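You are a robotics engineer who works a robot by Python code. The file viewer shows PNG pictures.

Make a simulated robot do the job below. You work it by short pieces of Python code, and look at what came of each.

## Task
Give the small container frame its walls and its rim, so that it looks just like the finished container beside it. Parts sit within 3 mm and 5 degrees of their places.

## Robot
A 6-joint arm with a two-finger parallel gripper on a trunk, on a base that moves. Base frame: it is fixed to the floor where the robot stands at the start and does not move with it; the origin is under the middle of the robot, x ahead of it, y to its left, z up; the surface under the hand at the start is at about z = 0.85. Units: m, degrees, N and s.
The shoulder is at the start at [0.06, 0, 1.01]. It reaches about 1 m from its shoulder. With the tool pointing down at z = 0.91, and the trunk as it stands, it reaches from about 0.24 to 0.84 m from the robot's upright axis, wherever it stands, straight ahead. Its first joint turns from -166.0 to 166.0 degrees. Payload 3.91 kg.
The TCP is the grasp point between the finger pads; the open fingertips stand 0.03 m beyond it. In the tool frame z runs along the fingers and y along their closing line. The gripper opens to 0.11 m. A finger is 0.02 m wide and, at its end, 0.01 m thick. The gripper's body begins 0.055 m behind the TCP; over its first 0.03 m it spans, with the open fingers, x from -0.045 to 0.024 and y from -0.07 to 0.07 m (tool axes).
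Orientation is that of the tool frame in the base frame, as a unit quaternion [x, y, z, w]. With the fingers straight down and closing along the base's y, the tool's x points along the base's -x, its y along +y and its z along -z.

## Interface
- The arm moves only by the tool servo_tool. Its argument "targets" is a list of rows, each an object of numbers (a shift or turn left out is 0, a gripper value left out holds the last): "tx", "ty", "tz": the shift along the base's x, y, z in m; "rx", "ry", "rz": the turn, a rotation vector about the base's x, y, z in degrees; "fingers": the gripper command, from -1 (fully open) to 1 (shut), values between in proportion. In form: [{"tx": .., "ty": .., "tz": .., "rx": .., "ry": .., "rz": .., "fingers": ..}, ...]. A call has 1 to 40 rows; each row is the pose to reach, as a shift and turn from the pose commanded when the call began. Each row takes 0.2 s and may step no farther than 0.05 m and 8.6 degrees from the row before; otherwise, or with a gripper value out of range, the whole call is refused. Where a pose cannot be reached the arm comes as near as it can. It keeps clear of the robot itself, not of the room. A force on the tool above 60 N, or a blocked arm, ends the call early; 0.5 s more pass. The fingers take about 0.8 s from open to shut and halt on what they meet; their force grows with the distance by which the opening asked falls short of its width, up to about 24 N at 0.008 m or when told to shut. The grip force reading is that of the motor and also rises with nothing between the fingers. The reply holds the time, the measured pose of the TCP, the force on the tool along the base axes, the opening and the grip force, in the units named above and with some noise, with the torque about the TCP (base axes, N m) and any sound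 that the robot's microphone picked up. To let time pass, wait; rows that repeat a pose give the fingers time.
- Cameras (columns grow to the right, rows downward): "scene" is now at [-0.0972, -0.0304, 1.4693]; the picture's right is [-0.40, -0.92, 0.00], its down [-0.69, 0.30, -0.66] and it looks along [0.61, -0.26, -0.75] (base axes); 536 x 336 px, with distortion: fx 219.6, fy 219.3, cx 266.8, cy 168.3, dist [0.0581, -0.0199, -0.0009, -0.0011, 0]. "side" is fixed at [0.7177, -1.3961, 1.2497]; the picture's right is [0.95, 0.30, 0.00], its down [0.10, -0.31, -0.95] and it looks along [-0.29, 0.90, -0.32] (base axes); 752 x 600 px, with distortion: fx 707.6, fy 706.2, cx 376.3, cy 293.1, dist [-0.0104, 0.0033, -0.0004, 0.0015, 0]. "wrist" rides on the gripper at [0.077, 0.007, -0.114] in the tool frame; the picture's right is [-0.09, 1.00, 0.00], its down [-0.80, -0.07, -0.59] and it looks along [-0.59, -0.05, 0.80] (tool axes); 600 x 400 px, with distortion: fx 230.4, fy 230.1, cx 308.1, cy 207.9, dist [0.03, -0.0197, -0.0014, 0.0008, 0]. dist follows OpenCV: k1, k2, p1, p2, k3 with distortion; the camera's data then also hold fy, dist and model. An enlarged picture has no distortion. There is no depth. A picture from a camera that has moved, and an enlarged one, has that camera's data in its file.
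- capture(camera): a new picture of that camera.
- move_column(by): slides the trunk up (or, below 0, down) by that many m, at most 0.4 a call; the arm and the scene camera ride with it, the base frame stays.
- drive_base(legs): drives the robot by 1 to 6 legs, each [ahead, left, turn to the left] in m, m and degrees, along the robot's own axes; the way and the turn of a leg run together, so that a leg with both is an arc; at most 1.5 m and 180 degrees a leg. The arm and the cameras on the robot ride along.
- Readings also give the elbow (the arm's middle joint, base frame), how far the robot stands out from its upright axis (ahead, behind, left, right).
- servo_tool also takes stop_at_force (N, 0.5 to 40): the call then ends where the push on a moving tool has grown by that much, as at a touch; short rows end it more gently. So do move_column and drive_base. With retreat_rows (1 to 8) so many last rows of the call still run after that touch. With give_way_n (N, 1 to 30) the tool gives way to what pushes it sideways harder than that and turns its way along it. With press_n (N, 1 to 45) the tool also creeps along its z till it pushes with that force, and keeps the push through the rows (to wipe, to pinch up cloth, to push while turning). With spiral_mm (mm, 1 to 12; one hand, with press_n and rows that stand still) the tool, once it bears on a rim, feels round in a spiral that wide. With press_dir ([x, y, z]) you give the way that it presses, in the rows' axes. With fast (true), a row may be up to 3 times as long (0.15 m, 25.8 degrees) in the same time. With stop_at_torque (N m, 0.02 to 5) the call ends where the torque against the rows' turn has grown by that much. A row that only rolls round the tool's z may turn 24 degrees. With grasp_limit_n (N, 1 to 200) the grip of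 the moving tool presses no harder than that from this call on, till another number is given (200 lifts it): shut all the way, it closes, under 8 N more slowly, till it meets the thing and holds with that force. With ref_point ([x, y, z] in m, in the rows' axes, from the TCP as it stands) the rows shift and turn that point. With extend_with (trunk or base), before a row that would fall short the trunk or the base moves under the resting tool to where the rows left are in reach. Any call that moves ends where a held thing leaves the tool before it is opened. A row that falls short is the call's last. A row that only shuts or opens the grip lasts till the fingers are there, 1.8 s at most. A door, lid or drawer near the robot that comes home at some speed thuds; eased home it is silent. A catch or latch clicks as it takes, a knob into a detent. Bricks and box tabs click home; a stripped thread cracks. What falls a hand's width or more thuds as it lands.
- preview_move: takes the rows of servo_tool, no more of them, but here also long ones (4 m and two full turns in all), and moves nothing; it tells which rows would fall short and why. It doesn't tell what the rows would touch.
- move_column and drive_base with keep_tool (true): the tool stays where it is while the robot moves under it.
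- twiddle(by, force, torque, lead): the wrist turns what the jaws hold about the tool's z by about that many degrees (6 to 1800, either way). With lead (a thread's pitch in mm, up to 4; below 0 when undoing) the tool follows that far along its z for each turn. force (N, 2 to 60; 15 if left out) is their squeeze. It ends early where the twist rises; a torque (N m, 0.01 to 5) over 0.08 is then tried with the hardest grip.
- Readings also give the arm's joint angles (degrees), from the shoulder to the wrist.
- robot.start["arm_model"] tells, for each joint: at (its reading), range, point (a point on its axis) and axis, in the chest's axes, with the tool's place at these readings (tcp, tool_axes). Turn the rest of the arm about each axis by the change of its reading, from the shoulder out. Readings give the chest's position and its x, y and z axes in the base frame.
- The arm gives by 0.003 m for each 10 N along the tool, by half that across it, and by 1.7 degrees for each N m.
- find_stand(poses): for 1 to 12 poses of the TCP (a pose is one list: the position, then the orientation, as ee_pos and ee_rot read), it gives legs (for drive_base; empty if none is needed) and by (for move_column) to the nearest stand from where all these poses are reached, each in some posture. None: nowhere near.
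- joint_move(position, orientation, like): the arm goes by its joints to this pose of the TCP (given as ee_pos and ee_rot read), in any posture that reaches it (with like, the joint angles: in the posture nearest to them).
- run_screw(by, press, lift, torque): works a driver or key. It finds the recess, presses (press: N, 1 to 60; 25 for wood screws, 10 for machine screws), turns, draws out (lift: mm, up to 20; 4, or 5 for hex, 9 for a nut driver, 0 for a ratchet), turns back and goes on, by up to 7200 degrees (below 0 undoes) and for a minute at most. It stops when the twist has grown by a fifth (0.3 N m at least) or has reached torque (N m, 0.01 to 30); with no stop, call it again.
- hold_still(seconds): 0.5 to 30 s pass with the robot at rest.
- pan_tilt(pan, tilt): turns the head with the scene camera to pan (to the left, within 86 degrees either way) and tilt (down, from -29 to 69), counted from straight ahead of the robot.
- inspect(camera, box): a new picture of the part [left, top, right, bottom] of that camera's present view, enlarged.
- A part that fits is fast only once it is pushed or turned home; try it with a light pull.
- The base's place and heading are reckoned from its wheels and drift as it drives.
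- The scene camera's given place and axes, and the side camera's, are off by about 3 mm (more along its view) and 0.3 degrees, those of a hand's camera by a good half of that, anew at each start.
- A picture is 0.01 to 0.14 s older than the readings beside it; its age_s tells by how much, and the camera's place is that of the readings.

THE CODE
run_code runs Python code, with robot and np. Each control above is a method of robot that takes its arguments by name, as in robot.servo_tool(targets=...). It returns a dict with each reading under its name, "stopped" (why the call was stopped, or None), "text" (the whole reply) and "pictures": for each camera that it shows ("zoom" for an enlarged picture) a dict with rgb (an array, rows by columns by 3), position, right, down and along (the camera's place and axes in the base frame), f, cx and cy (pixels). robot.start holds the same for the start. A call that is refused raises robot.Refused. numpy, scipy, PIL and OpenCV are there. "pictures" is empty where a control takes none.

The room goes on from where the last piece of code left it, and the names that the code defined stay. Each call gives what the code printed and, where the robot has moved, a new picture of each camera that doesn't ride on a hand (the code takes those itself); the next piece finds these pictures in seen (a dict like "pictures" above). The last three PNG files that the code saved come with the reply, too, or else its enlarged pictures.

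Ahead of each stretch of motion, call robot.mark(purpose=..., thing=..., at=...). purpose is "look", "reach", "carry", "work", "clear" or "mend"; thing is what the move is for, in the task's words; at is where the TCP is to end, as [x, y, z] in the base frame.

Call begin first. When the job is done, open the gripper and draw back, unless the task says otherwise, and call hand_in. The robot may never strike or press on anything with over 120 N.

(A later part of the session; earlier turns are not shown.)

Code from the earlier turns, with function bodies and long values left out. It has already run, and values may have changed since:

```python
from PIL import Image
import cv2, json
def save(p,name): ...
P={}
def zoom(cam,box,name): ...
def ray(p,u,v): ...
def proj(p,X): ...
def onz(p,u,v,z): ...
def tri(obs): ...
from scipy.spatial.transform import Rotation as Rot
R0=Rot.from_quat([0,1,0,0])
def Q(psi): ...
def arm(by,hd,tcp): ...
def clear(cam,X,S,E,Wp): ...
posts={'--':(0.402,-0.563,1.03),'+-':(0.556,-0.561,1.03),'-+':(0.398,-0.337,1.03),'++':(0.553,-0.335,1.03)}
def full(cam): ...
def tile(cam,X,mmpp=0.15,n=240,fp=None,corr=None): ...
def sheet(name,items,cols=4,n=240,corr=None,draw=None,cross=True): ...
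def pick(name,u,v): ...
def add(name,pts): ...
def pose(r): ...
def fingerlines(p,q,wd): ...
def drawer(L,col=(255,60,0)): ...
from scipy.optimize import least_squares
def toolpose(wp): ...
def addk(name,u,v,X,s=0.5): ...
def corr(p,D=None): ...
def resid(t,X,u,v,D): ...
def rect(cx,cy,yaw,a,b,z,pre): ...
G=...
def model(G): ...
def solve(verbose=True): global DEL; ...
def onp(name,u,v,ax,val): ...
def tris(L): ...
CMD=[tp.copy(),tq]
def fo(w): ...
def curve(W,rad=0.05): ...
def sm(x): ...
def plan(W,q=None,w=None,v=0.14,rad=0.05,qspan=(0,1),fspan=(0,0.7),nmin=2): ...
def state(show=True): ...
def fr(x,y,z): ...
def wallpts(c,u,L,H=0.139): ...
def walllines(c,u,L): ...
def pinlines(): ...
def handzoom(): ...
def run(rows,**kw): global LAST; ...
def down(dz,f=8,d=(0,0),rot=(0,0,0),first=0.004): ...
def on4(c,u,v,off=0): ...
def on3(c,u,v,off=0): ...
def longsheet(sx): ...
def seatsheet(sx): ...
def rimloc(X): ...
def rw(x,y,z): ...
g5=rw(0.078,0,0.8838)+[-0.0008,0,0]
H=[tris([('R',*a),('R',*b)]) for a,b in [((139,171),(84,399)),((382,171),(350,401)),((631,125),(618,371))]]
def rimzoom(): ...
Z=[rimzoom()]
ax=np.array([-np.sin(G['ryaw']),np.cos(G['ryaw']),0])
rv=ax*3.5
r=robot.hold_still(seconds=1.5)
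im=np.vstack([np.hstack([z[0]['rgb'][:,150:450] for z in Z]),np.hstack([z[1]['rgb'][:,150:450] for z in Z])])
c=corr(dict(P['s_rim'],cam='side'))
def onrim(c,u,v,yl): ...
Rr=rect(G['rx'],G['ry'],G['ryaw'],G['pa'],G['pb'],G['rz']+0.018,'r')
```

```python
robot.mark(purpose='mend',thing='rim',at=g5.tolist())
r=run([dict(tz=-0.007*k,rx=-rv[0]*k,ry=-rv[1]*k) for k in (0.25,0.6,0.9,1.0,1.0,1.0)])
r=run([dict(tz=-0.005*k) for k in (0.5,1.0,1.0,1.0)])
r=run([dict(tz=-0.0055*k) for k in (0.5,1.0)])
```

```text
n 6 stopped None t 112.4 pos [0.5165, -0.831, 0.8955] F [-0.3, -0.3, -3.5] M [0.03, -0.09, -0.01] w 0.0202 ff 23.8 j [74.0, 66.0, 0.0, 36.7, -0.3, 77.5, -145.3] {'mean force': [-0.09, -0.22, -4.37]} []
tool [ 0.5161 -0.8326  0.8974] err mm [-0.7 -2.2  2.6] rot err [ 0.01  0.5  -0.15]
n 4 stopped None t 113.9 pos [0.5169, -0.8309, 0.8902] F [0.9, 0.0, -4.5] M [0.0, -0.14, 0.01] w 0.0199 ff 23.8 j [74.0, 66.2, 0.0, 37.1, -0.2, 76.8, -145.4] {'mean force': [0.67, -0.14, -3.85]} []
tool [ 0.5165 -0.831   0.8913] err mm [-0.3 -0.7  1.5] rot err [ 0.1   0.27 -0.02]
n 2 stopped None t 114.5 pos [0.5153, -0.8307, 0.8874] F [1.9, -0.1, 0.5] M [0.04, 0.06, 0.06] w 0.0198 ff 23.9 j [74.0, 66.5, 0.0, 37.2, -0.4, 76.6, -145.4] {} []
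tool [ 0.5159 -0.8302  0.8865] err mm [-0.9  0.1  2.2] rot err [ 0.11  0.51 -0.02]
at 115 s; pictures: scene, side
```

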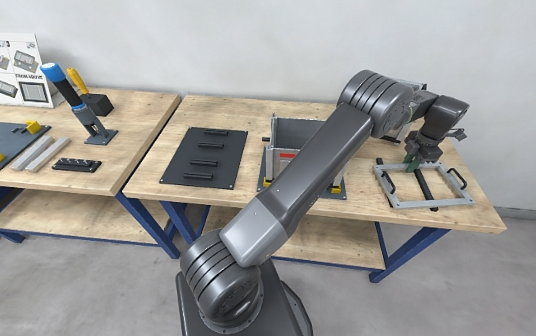

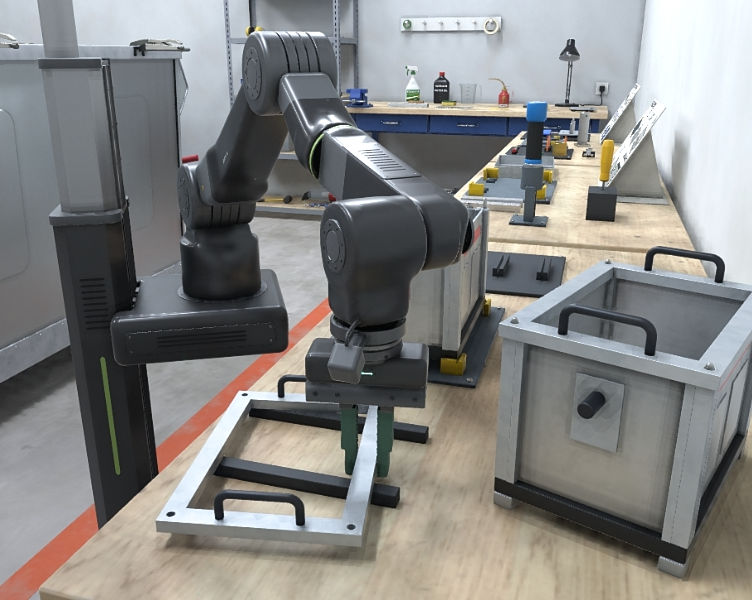

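```python
PHI=13.3
def QD(yaw,phi=PHI): return Rot.from_euler('z',yaw,degrees=True)*Rot.from_euler('x',phi,degrees=True)*R0
gD=rw(0,-0.1172,G['rz']+0.0119); qD=QD(np.degrees(G['ryaw'])); print(gD,qD.apply([0,0,1]))
def arm2(by,hd,Wp): return arm(by,hd,np.array(Wp)-[0,0,0.205])
for by,hd in [(-0.41,29.4),(-0.44,29.4),(-0.44,40),(-0.47,29.4)]:
    print(by,hd)
    for n,Wp in [('grasp',gD-0.205*qD.apply([0,0,1])),('pre',gD-0.28*qD.apply([0,0,1])),('place',fr(0,-0.1172-0.047,1.072+0.2))]:
        cam,S,E,Wp,L,fa=arm2(by,hd,Wp)
        print('  ',n,round(L,3),round(fa),{k:clear(cam,v,S,E,Wp) for k,v in posts.items()})
Rr=rect(G['rx'],G['ry'],G['ryaw'],G['pa'],G['pb'],G['rz'],'r')
sheet('R',[(c,k,Rr[k],0.18) for c in ['side','scene'] for k in Rr],cols=4,n=250,corr=corr)
```

```text
[ 0.4627 -0.96    0.8883] [-0.0428  0.226  -0.9732]
-0.41 29.4
   grasp 0.757 105 {'--': 46, '+-': 97, '-+': 139, '++': 172}
   pre 0.784 92 {'--': 51, '+-': 104, '-+': 142, '++': 177}
   place 0.55 113 {'--': 41, '+-': 28, '-+': -39, '++': -44}
-0.44 29.4
   grasp 0.733 110 {'--': 42, '+-': 88, '-+': 138, '++': 165}
   pre 0.759 99 {'--': 42, '+-': 88, '-+': 138, '++': 165}
   place 0.538 114 {'--': 37, '+-': 27, '-+': -37, '++': -44}
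-0.44 40
   grasp 0.744 108 {'--': 44, '+-': 91, '-+': 138, '++': 166}
   pre 0.77 96 {'--': 46, '+-': 93, '-+': 139, '++': 167}
   place 0.546 114 {'--': 47, '+-': 38, '-+': -43, '++': -34}
-0.47 29.4
   grasp 0.708 114 {'--': 41, '+-': 81, '-+': 139, '++': 160}
   pre 0.735 104 {'--': 39, '+-': 78, '-+': 136, '++': 157}
   place 0.527 115 {'--': 32, '+-': 26, '-+': -33, '++': -43}
at 115 s; pictures: R.png
```

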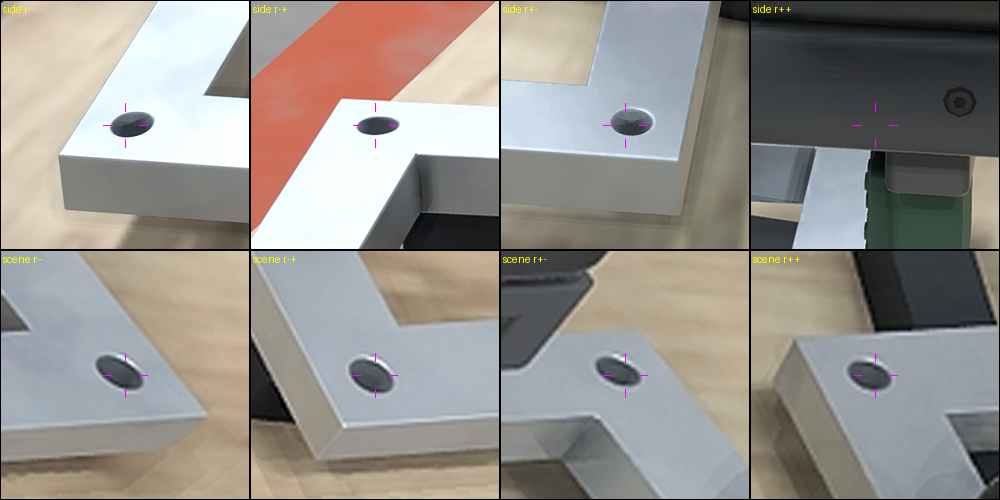

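```python
rimH=[tris([('R',*a),('R',*b)])[0] for a,b in [((132,124),(119,372)),((378,125),(371,374)),((631,121),(618,370))]]
print([rimloc(x) for x in rimH])
pre=gD-0.085*qD.apply([0,0,1])
robot.mark(purpose='clear',thing='rim',at=(CMD[0]+[0,0,0.0]).tolist())
r=run([dict(fingers=fo(0.036))])
tgt=pre+[0,0.14,0]
rows=plan([[CMD[0][0],CMD[0][1],0.965],tgt],q=qD,rad=0.04,qspan=(0.33,1.0),v=0.1)
print(robot.preview_move(targets=rows)['text'])
robot.mark(purpose='mend',thing='rim',at=pre.tolist())
r=run(rows)
pB,qB=state(False); baseB=np.array(r['robot x, y, heading']); cmdB=[CMD[0].copy(),CMD[1]]
hd=np.radians(29.4)
r=robot.drive_base(legs=[[-0.14*np.sin(hd),-0.14*np.cos(hd),0]]); print(r['text']); LAST=r
baseA=np.array(r['robot x, y, heading'])
Rz=Rot.from_euler('z',baseA[2]-baseB[2],degrees=True)
CMD[0]=np.r_[baseA[:2],0]+Rz.apply(cmdB[0]-np.r_[baseB[:2],0]); CMD[1]=Rz*cmdB[1]
state()
save(full('wrist'),'w.png')
```

```text
[array([ -77. , -112.5,   -0.1]), array([-77.5, 113.5,  -0.2]), array([  78.9, -112.2,    0.3])]
n 1 stopped None t 116.2 pos [0.5154, -0.8314, 0.8879] F [0.4, -0.2, 0.0] M [0.0, 0.0, 0.0] w 0.0357 ff 0.0 j [74.0, 66.5, 0.0, 37.1, -0.4, 76.7, -145.3] {'mean force': [0.27, 0.11, -0.93]} []
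tool [ 0.5154 -0.8302  0.8868] err mm [-1.4  0.1  2.5] rot err [ 0.16  0.61 -0.04]
every row is in reach
n 27 stopped None t 122.0 pos [0.4641, -0.8395, 0.9719] F [0.0, 0.5, -0.2] M [0.01, 0.01, -0.03] w 0.0357 ff 0.1 j [79.5, 65.2, 0.0, 25.6, 6.2, 100.5, -60.3] {} []
tool [ 0.4654 -0.8397  0.973 ] err mm [-1.  -0.6  1.9] rot err [-0.43  0.13  0.03]
time_s: 123.6
ee_pos: [0.4649, -0.9814, 0.9722]
ee_rot: [-0.094, 0.989, 0.112, -0.013]
wrist_force: [0.6, -0.1, 0.1]
moment: [0.03, -0.03, 0.0]
grip_width: 0.0357
finger_force: 0.0
joint angles: [79.5, 65.2, 0.0, 25.6, 6.1, 100.5, -60.3]
elbow: [0.29, -0.7079, 1.2362]
trunk travel left (down, up): [-0.425, 0.115]
robot x, y, heading: [0.0037, -0.452, 29.4]
stands out: [0.28, 0.28, 0.28, 0.781]
chest position: [0.0052, -0.4542, 1.0103]
chest axes: [[0.8718, 0.4898, 0.0001], [-0.4898, 0.8718, 0.0028], [0.0013, -0.0025, 1.0]]
head pan, tilt: [-23.3, 48.4]
tool [ 0.4652 -0.9817  0.9732] err mm [-1.   0.8  2.2] rot err [-0.23  0.11  0.  ]
at 124 s; pictures: scene, side, w.png
```

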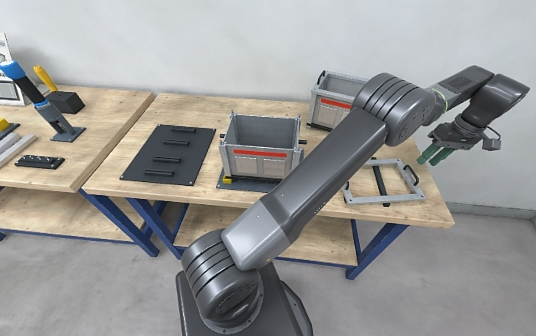

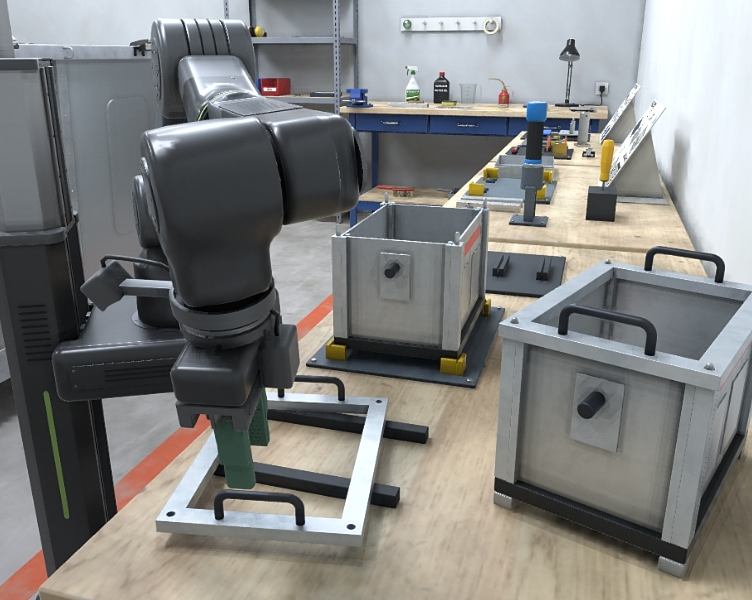

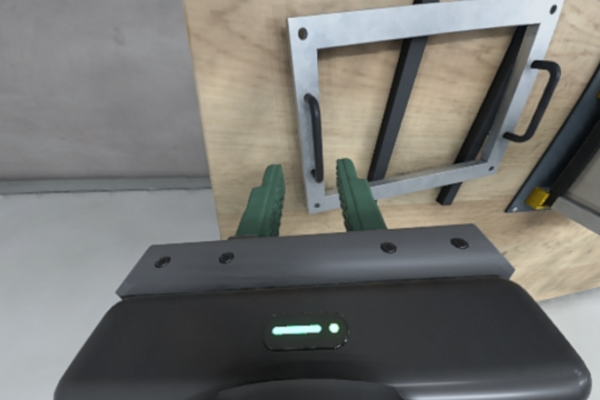

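```python
Rr=rect(G['rx']+0.0007,G['ry']+0.0007,G['ryaw']+0.001,G['pa'],G['pb'],G['rz'],'r'); M=model(G)
it=[(c,k,Rr[k],0.18) for c in ['wrist','scene'] for k in Rr]+[('scene',k,M[k],0.15) for k in ['p--','p-+','p+-','p++']]+[('side',k,Rr[k],0.18) for k in ['r--','r+-','r++']]+[('scene','k--',M['k--'],0.18)]
sheet('R',it,cols=4,n=240,corr=corr)
```

```text
at 124 s; pictures: R.png
```

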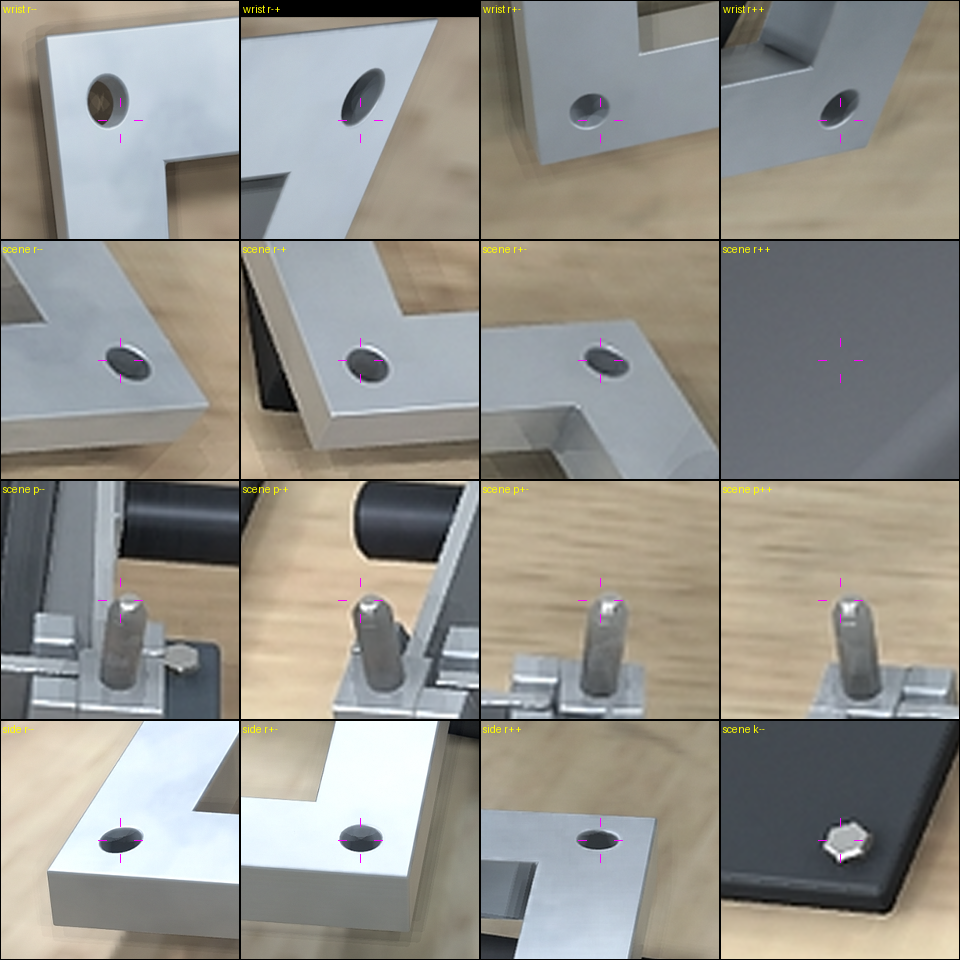

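```python
# odometry offset from the scene camera
sob=[(pick('R',u,v),X) for (u,v),X in [((128,362),Rr['r--']),((367,364),Rr['r-+']),((607,361),Rr['r+-']),((129,602),M['p--']),((369,601),M['p-+']),((609,601),M['p+-']),((848,601),M['p++']),((847,840),M['k--'])]]
corr0=corr
def movecam(p,T):
    Rz=Rot.from_euler('z',T[2]); o=dict(p); c0=np.array([0,-0.45,0])
    o['position']=Rz.apply(np.array(p['position'])-c0)+c0+[T[0],T[1],0]
    for k in ['right','down','along']: o[k]=Rz.apply(p[k])
    return o
def f(T): return np.concatenate([(proj(movecam(corr0(t),T),X)[0]-[a,b])*0.16 for (t,a,b),X in sob])
s=least_squares(f,np.zeros(3),x_scale=0.001); ODO=s.x; print('odo',ODO*1000,np.round(s.fun,2))
def corr(p,D=None):
    o=corr0(p,D)
    return o if p['cam']=='side' else movecam(o,ODO)
wob=[(pick('R',u,v),Rr[k]) for (u,v),k in [((108,100),'r--'),((363,97),'r-+'),((589,111),'r+-'),((839,108),'r++')]]
def adj(c,x):
    o=dict(c); o['position']=c['position']+x[:3]
    for k in ['right','down','along']: o[k]=Rot.from_rotvec(x[3:]).apply(c[k])
    return o
def f(x): return np.r_[np.concatenate([(proj(adj(corr(t),x),X)[0]-[a,b])*0.18/0.2 for (t,a,b),X in wob]),x[3:]/np.radians(0.2)]
s=least_squares(f,np.zeros(6),x_scale=0.001); print(s.x[:3]*1000,np.degrees(s.x[3:]),np.round(s.fun,1))
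tp,tq=state(False); t0=wob[0][0][0]
tpW=Rot.from_euler('z',ODO[2]).apply(tp-[0,-0.45,0])+[ODO[0],ODO[1]-0.45,0]
cw=corr(t0)['position']; tpW=cw+s.x[:3]+Rot.from_rotvec(s.x[3:]).apply(tpW-cw); tqW=Rot.from_rotvec(s.x[3:])*Rot.from_euler('z',ODO[2])*tq
print('tool in W',tpW,'cmd',CMD[0],'rot vs qD',(tqW*qD.inv()).as_rotvec(degrees=True))
sheet('D',[('side','tips',tpW+tqW.apply([0,0,0.02]),0.2),('scene','tips',tpW+tqW.apply([0,0,0.02]),0.2)],cols=2,n=360,corr=corr,draw=drawer(fingerlines(tpW,tqW,0.0357+0.0018)),cross=False)
```

```text
odo [0.1418 1.1371 0.3473] [-0.    0.02  0.05 -0.35  0.18  0.14 -0.08 -0.08 -0.14  0.02 -0.02  0.05
  0.09 -0.01 -0.05  0.14]
[ 2.3139  1.1604 -0.8426] [ 0.0606  0.0116 -0.0417] [-0.3 -0.1  0.1  0.5 -0.1 -0.   0.2 -0.4  0.3  0.1 -0.2]
tool in W [ 0.4678 -0.9792  0.9724] cmd [ 0.4662 -0.9825  0.971 ] rot vs qD [-0.1693  0.1174 -0.0209]
at 124 s; pictures: D.png
```

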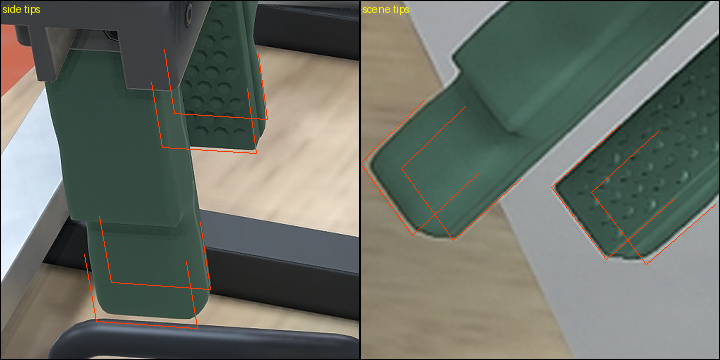

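```python
G['rx']+=0.0007; G['ry']+=0.0007; G['ryaw']+=0.001
gD=rw(0,-0.1172,G['rz']+0.0119); qD=QD(np.degrees(G['ryaw']))
OFF=CMD[0]-tpW; print('cmd - W',OFF)
tgt=gD+OFF
rows=plan([tgt],q=qD,v=0.06)
robot.mark(purpose='mend',thing='rim',at=tgt.tolist())
r=run(rows)
sheet('D',[('side','tips',gD+qD.apply([0,0,0.01]),0.22),('scene','tips',gD+qD.apply([0,0,0.01]),0.22),('wrist','tips',gD+qD.apply([0,0,0.01]),0.22)],cols=3,n=330,corr=corr,draw=drawer(fingerlines(gD,qD,0.0357+0.0018)),cross=False)
```

```text
cmd - W [-0.0016 -0.0033 -0.0014]
n 8 stopped None t 125.7 pos [0.4607, -0.961, 0.8873] F [0.1, 0.2, -0.1] M [0.01, 0.01, 0.0] w 0.0357 ff 0.1 j [78.7, 66.2, 0.0, 37.4, 6.2, 87.7, -61.0] {} []
tool [ 0.4602 -0.9608  0.888 ] err mm [-1.8  1.8  1.1] rot err [-0.28  0.15  0.03]
at 126 s; pictures: scene, side, D.png
```

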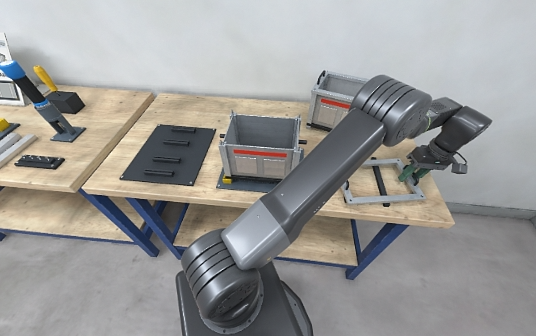

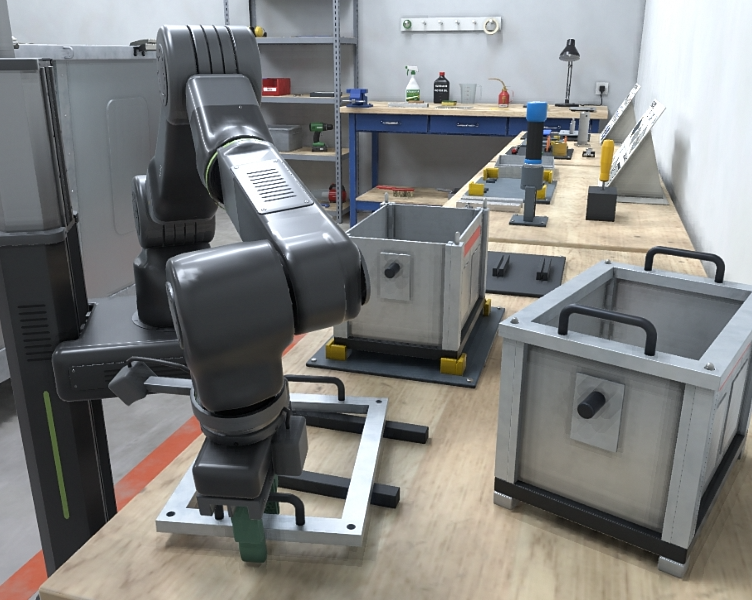

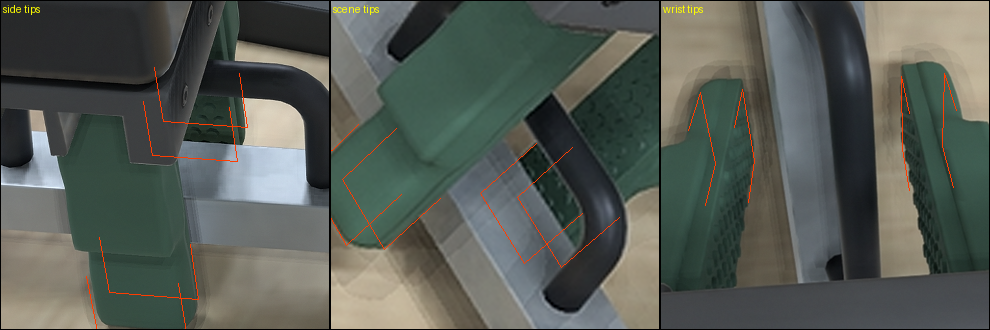

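```python
robot.mark(purpose='mend',thing='rim',at=CMD[0].tolist())
r=run([dict(fingers=1.0)])
assert 0.020<r['grip_width']<0.024
axx=np.array([np.cos(G['ryaw']),np.sin(G['ryaw']),0]); rv=axx*2.0
robot.mark(purpose='carry',thing='rim',at=(CMD[0]+[0,0,0.015]).tolist())
r=run([dict(tz=0.015*k,rx=rv[0]*j,ry=rv[1]*j) for k,j in ((0.1,0.3),(0.3,0.7),(0.6,1),(0.85,1),(1,1))])
def rimzoom(): return robot.inspect(camera='wrist',box=[270,0,600,230])['pictures']['zoom']['rgb']
za=rimzoom(); zb0=robot.inspect(camera='wrist',box=[270,110,360,240])['pictures']['zoom']['rgb']
r=robot.hold_still(seconds=1.0); print(r['mean force'],r['moment'],r['grip_width'])
zb=rimzoom(); zb1=robot.inspect(camera='wrist',box=[270,110,360,240])['pictures']['zoom']['rgb']
Image.fromarray(np.vstack([np.hstack([za,zb]),np.hstack([zb0,zb1])])).save('z.png')
Rr=rect(G['rx'],G['ry'],G['ryaw'],G['pa'],G['pb'],G['rz']+0.015,'r')
sheet('R',[(c,k,Rr[k],0.18) for c in ['side','scene'] for k in Rr],cols=4,n=250,corr=corr)
```

```text
n 1 stopped None t 126.5 pos [0.4612, -0.9609, 0.8874] F [0.5, 0.2, -0.2] M [-0.08, 0.05, 0.01] w 0.0217 ff 23.9 j [78.6, 66.2, 0.0, 37.4, 6.2, 87.7, -60.9] {'mean force': [0.37, 0.06, -0.24]} []
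tool [ 0.4605 -0.9605  0.8876] err mm [-1.4  2.1  0.7] rot err [-0.48  0.14 -0.08]
n 5 stopped None t 128.8 pos [0.4617, -0.9602, 0.9038] F [0.8, -0.6, -6.6] M [-0.72, -0.14, 0.03] w 0.0222 ff 24.1 j [78.8, 66.1, 0.0, 35.0, 6.9, 91.7, -60.7] {} []
tool [ 0.4628 -0.96    0.9036] err mm [0.9 2.6 1.7] rot err [-0.52  0.3  -0.04]
[-0.06, 0.05, -5.79] [-0.71, -0.1, -0.02] 0.0222
at 130 s; pictures: scene, side, z.png, R.png
```

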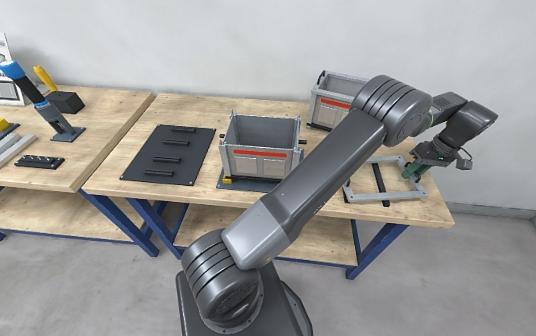

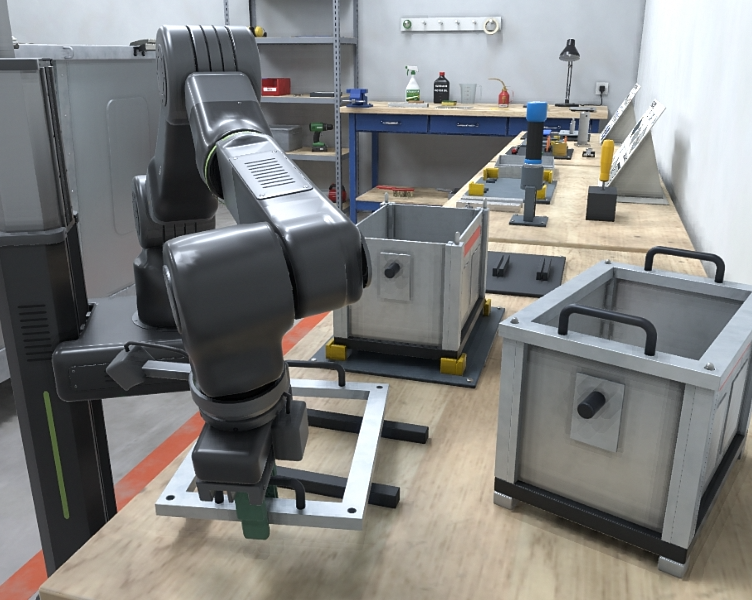

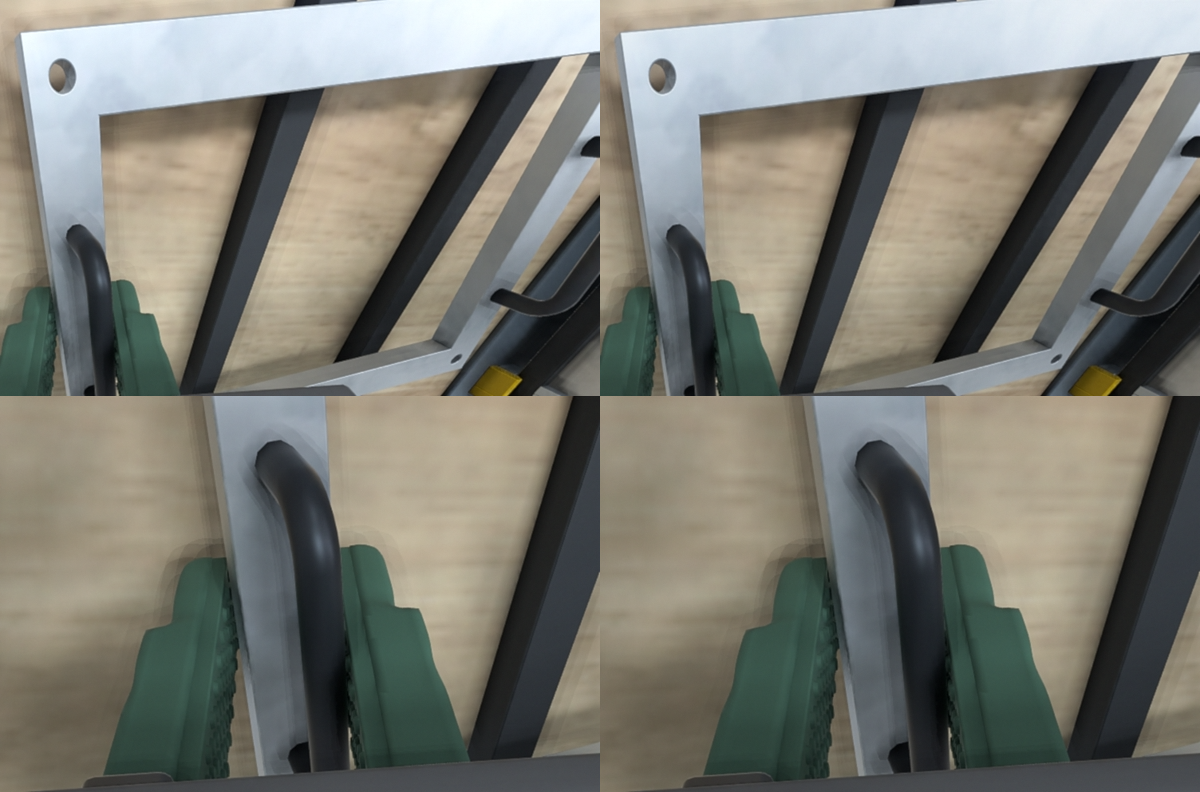

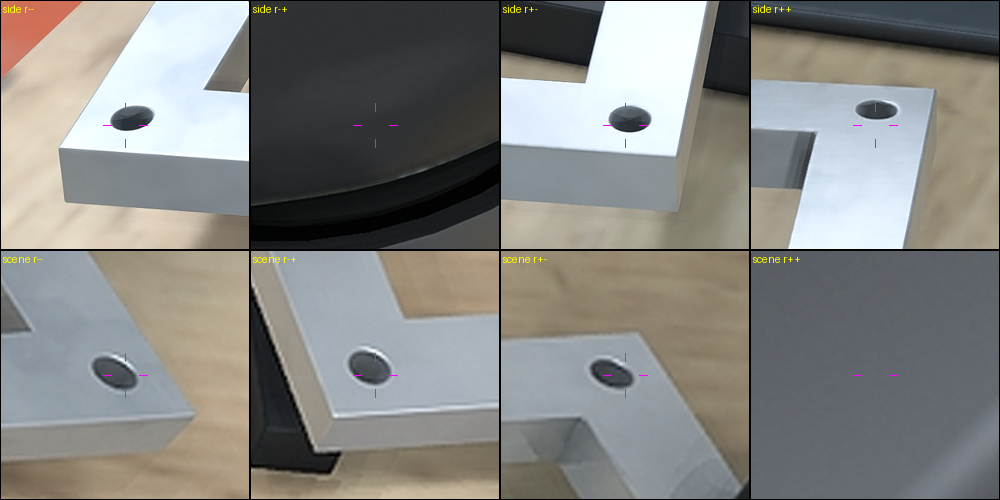

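```python
def shift(a,b,box):
    x0,y0,x1,y1=box
    A=cv2.cvtColor(a[y0:y1,x0:x1],cv2.COLOR_RGB2GRAY).astype(np.float32);B=cv2.cvtColor(b[y0:y1,x0:x1],cv2.COLOR_RGB2GRAY).astype(np.float32)
    w=np.eye(2,3,dtype=np.float32); cv2.findTransformECC(A,B,w,cv2.MOTION_TRANSLATION,(3,100,1e-6)); return w[:,2]
print(shift(za,zb,(40,50,85,100)),shift(za,zb,(440,345,470,370)),shift(zb0,zb1,(245,35,320,120)))
def rimpts(x):
    Rm=Rot.from_rotvec(x[3:]); return {k:x[:3]+Rm.apply([sx*G['pa'],sy*G['pb'],0]) for k,sx,sy in [('r--',-1,-1),('r-+',-1,1),('r+-',1,-1),('r++',1,1)]}
def fitrim(ob,x0):
    def f(x):
        Pn=rimpts(x); return np.concatenate([(proj(c,Pn[k])[0]-[a,b])*((Pn[k]-c['position'])@c['along'])/c['f']*1000 for c,a,b,k in ob])
    s=least_squares(f,x0,x_scale=0.001); print('rim',s.x[:3],np.degrees(s.x[3:]),np.round(s.fun,2)); return s.x
def obs(name,L):
    o=[]
    for u,v,k in L:
        t,a,b=pick(name,u,v); o.append((corr(t),a,b,k))
    return o
xr=fitrim(obs('R',[(132,118,'r--'),(630,118,'r+-'),(876,109,'r++'),(114,372,'r--'),(370,367,'r-+'),(612,373,'r+-')]),np.r_[G['rx'],G['ry'],0.89,0,0,G['ryaw']])
def toolfor(xr,ctr):
    dR=Rot.from_euler('z',G['fyaw'])*Rot.from_rotvec(xr[3:]).inv()
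    tW=CMD[0]-OFF
    return np.array(ctr)+dR.apply(tW-xr[:3])+OFF, dR*CMD[1]
hp,hq=toolfor(xr,fr(0,0,1.062)); print(hp,hq.as_quat())
rows=plan([CMD[0]+[0,0.003,0.06],CMD[0]+[0.002,0.07,0.195],hp+[0,0,0.022],hp],q=hq,rad=[0.04,0.06,0.03],qspan=(0.2,0.8),v=0.085)
print(len(rows),robot.preview_move(targets=rows)['text'])
```

```text
[0.0278 0.0296] [ 0.0152 -0.1062] [0.0111 0.0072]
rim [ 0.4416 -0.8422  0.8927] [ 0.5573  0.17   10.9163] [-0.02  0.02  0.02  0.02  0.09 -0.07  0.12 -0.03 -0.07  0.08 -0.03  0.05]
[ 0.471  -0.5759  1.0725] [-0.0004 -0.9917 -0.1282 -0.0011]
31 every row is in reach
at 130 s; pictures: scene, side
```

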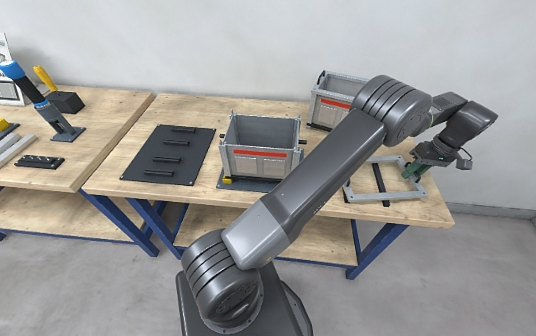

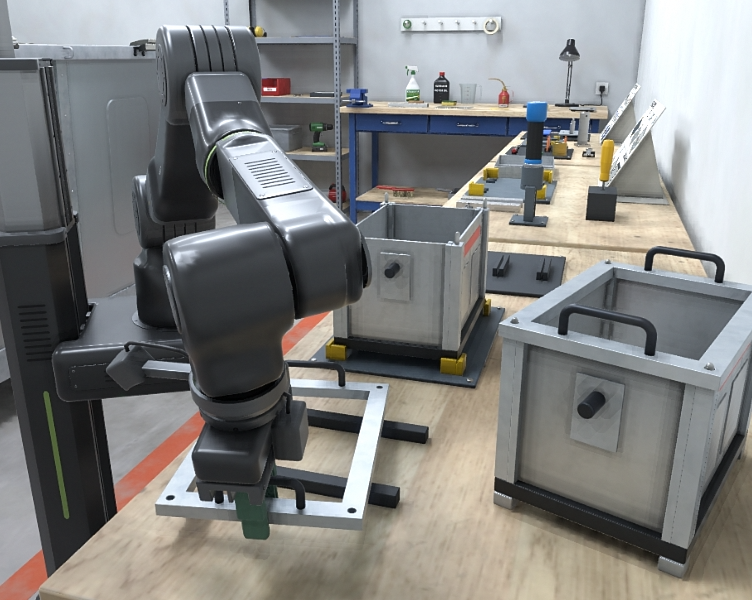

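```python
robot.mark(purpose='carry',thing='rim',at=(hp-[0,0,0.024]).tolist())
r=run(rows)
save(full('wrist'),'w.png')
M=model(G)
def rimlines(z):
    L=[]; a=np.linspace(0,2*np.pi,21)
    for sx in (-1,1):
        for sy in (-1,1):
            L.append(fr(sx*G['pa'],sy*G['pb'],z)+np.stack([0.0038*np.cos(a),0.0038*np.sin(a),0*a],1))
            L.append(np.array([fr(sx*0.0878,sy*0.1228,z),fr(sx*0.0878,sy*0.1228,z-0.012)]))
            L.append(np.array([fr(sx*0.075,sy*0.1228,z),fr(sx*0.0878,sy*0.1228,z),fr(sx*0.0878,sy*0.11,z)]))
            L.append(M['p'+('+' if sx>0 else '-')+('+' if sy>0 else '-')]+np.stack([0.0015*np.cos(a),0.0015*np.sin(a),0*a],1))
    return L
def rimsheet(z,name='R'):
    it=[(c,k,M['p'+k]*[1,1,0]+[0,0,z-0.012],0.16) for c in ['side','scene'] for k in ['--','-+','+-','++']]+[('wrist',k,M['p'+k]*[1,1,0]+[0,0,z],0.12) for k in ['--','++']]
    sheet(name,it,cols=4,n=250,corr=corr,draw=drawer(rimlines(z)),cross=False)
rimsheet(1.062)
```

```text
n 31 stopped None t 136.4 pos [0.4709, -0.5732, 1.0733] F [0.3, 0.6, -6.4] M [-0.74, 0.02, -0.05] w 0.022 ff 24.1 j [47.2, 23.2, 0.0, 81.0, 13.6, 80.7, -20.7] {} []
tool [ 0.4712 -0.5728  1.0746] err mm [0.2 3.2 2.1] rot err [-0.38  0.34  0.12]
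at 136 s; pictures: scene, side, w.png, R.png
```

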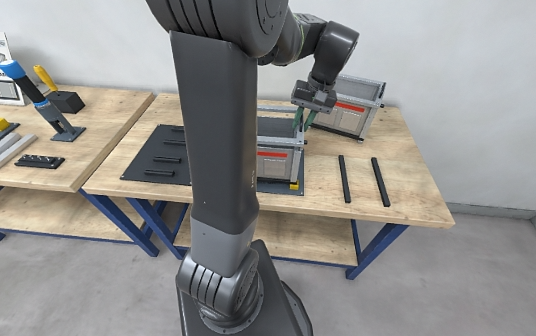

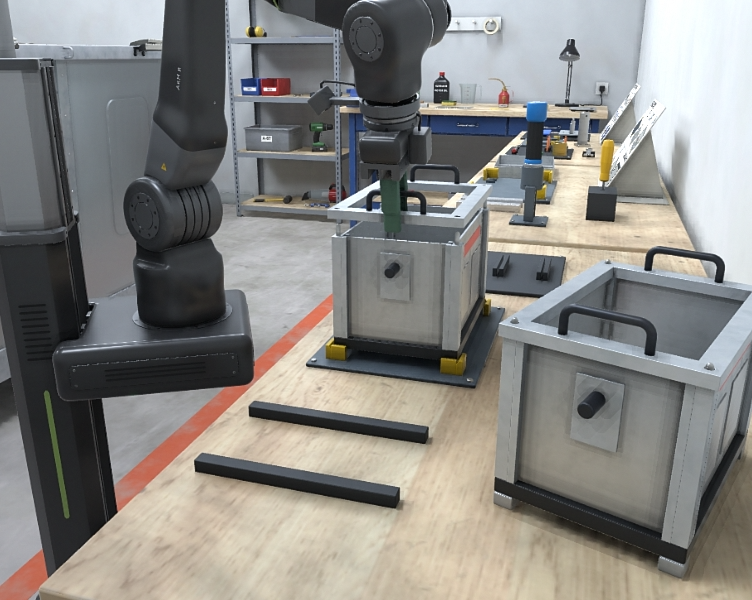

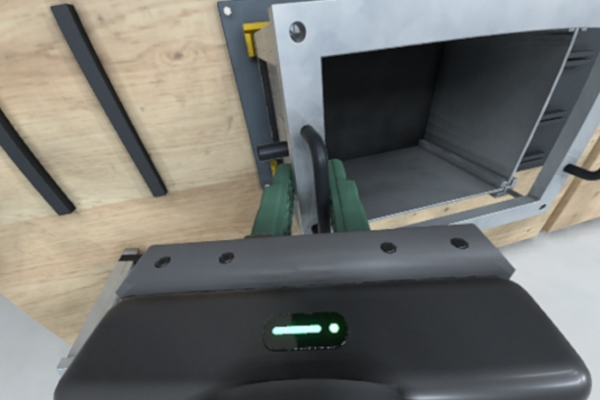

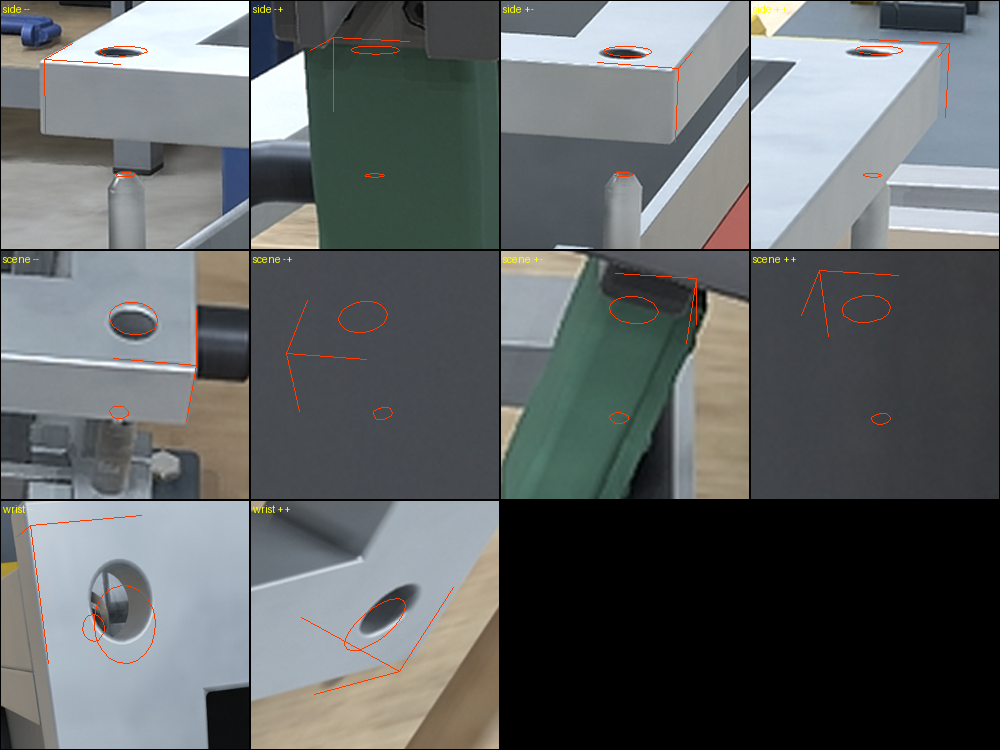

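```python
xr=fitrim(obs('R',[(117.5,52,'r--'),(621,53,'r+-'),(868,52,'r++'),(133,323,'r--')]),np.r_[fr(0,0,1.062),0,0,G['fyaw']])
print((xr[:3]-fr(0,0,1.062))*1000,np.degrees(G['fyaw']))
hp,hq=toolfor(xr,fr(0,0,1.062)); d=hp-CMD[0]; rot=(hq*CMD[1].inv()).as_rotvec(degrees=True); print(d*1000,rot)
assert np.abs(d).max()<0.002 and np.abs(rot).max()<0.5
robot.mark(purpose='carry',thing='rim',at=(hp-[0,0,0.024]).tolist())
rows=[dict(tx=float(d[0]),ty=float(d[1]),tz=float(-z),rx=float(rot[0]),ry=float(rot[1]),rz=float(rot[2])) for z in [0.002,0.005,0.008,0.011,0.014,0.017,0.020,0.023,0.0255]]
r=run(rows,stop_at_force=7)
rimsheet(1.038)
```

```text
rim [ 0.4717 -0.4533  1.0617] [-0.0002  0.1144  0.2578] [-0.01 -0.09  0.08  0.    0.01  0.    0.02  0.11]
[-1.4368  0.2928 -0.3019] 0.08885899888624191
[ 1.0608 -0.2951  0.3028] [ 0.0003 -0.1144 -0.1689]
n 9 stopped None t 138.4 pos [0.4719, -0.5734, 1.0491] F [-0.7, 2.0, 0.3] M [-0.73, 0.42, -0.02] w 0.022 ff 24.3 j [47.3, 24.7, 0.0, 83.0, 13.9, 77.1, -21.4] {} []
tool [ 0.4724 -0.5747  1.0496] err mm [0.3 1.5 2.7] rot err [-0.46  0.3  -0.01]
at 138 s; pictures: scene, side, R.png
```

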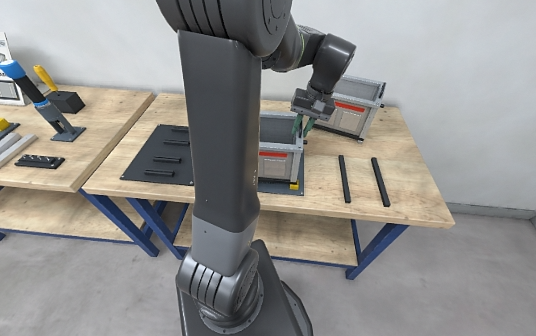

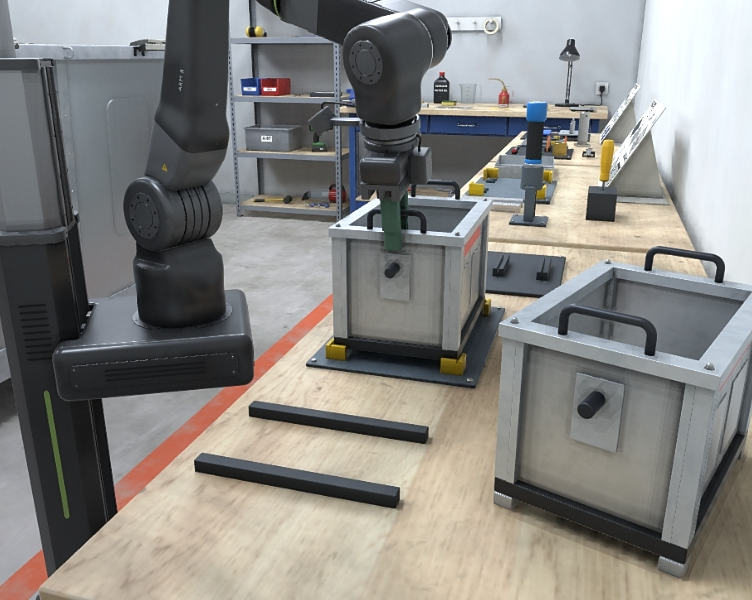

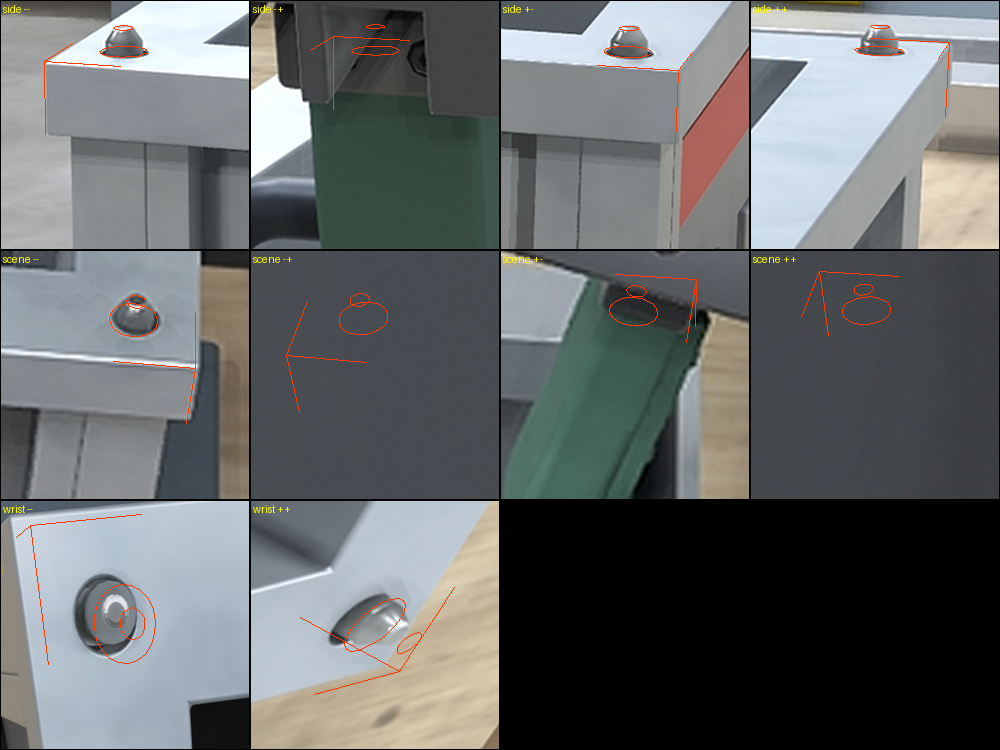

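```python
back=CMD[0]-0.075*CMD[1].apply([0,0,1]); end=np.array([0.44,-0.69,1.17])
robot.mark(purpose='clear',thing='rim',at=end.tolist())
r=run([dict(fingers=fo(0.038))])
rows=plan([back,end],w=0.11,rad=0.02,fspan=(0.4,1.0),v=0.1)
r=run(rows)
it=[(c,k,M['p'+k]*[1,1,0]+[0,0,1.03],0.16) for c in ['side','scene'] for k in ['--','-+','+-','++']]
sheet('R',it,cols=4,n=250,corr=corr,draw=drawer(rimlines(1.038)),cross=False)
zoom('side',[300,160,752,590],'end_side')
zoom('scene',[205,65,390,200],'end_scene')
```

```text
n 1 stopped None t 140.0 pos [0.4723, -0.5733, 1.0489] F [0.2, 0.1, -1.1] M [-0.01, -0.03, -0.02] w 0.0383 ff 0.0 j [47.3, 24.8, 0.0, 83.1, 13.9, 76.9, -21.4] {'mean force': [-0.04, 0.07, -0.46]} []
tool [ 0.4715 -0.5736  1.049 ] err mm [-0.5  2.6  2. ] rot err [-0.38  0.36 -0.  ]
n 10 stopped None t 142.6 pos [0.4403, -0.6884, 1.1712] F [0.6, 0.0, 0.9] M [-0.02, 0.01, -0.03] w 0.1101 ff 0.0 j [61.4, 24.0, 0.0, 64.2, 12.4, 99.2, -30.6] {} []
tool [ 0.4396 -0.6874  1.1708] err mm [-0.4  2.6  0.8] rot err [-0.21  0.15 -0.14]
end_side 1.39 times; it has an f, cx and cy of its own 981.4 208.4 185.0 (599, 752, 3)
end_scene 2.48 times; it has an f, cx and cy of its own 544.8 193.4 253.1 (332, 536, 3)
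at 143 s; pictures: scene, side, R.png, end_side.png, end_scene.png
```

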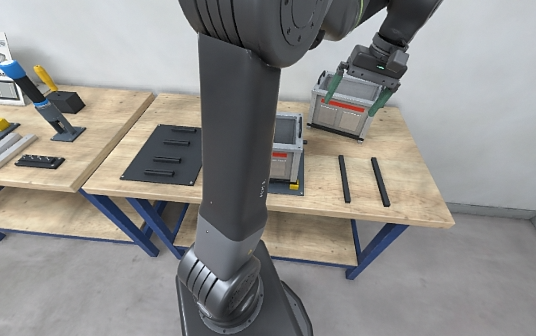

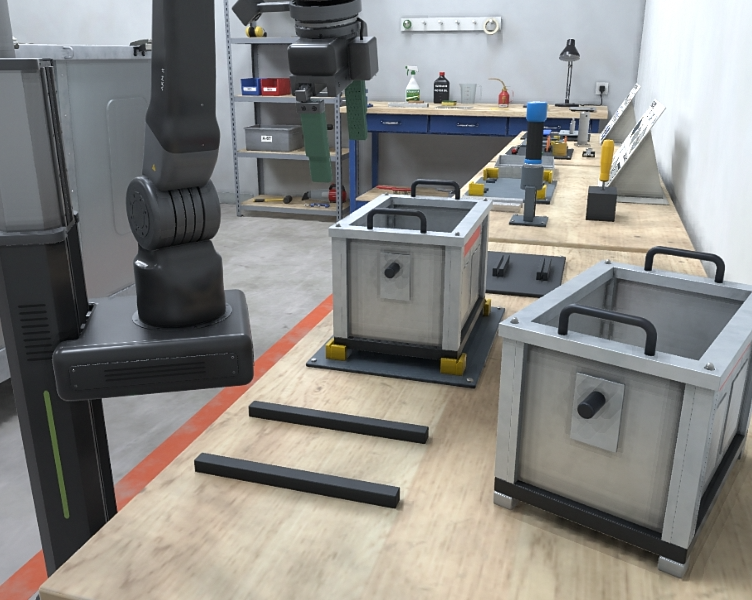

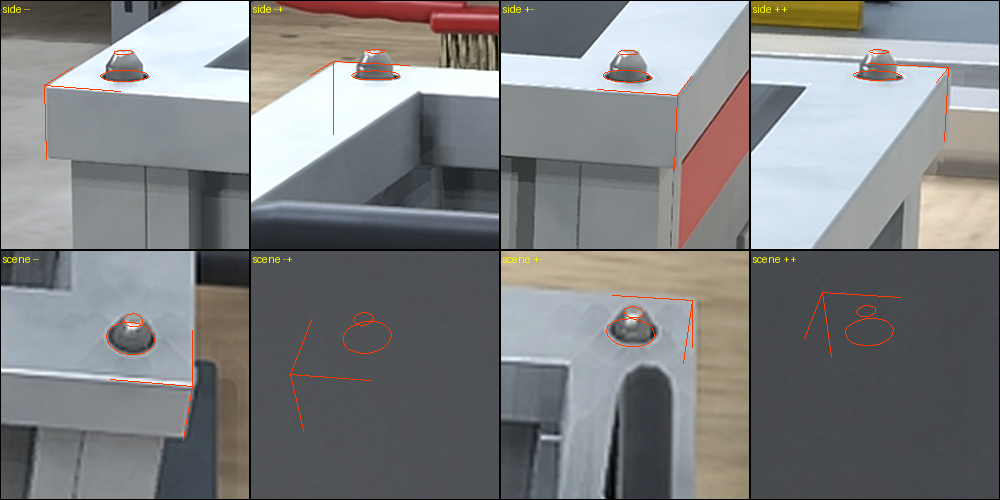

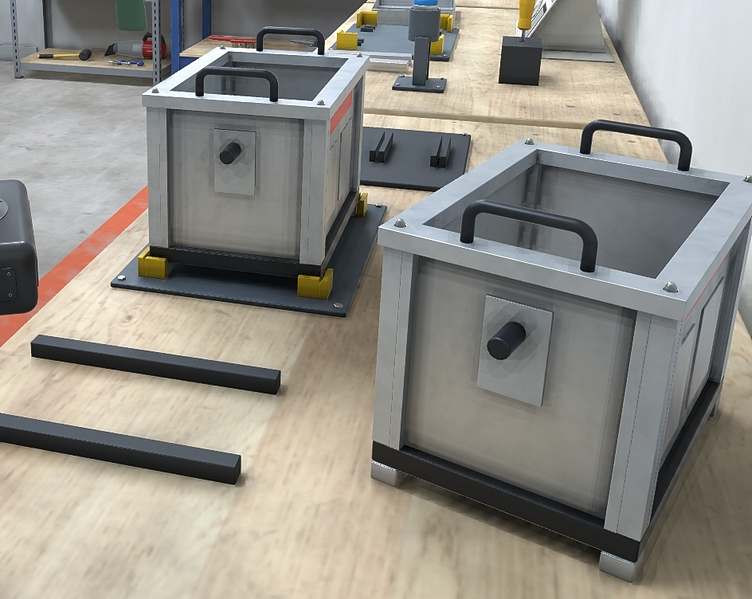

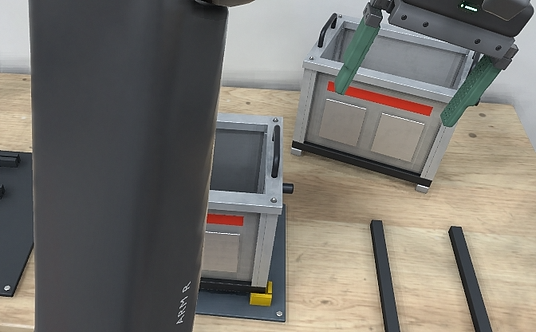

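Request:
hand_in()

```text
Handed in.
```

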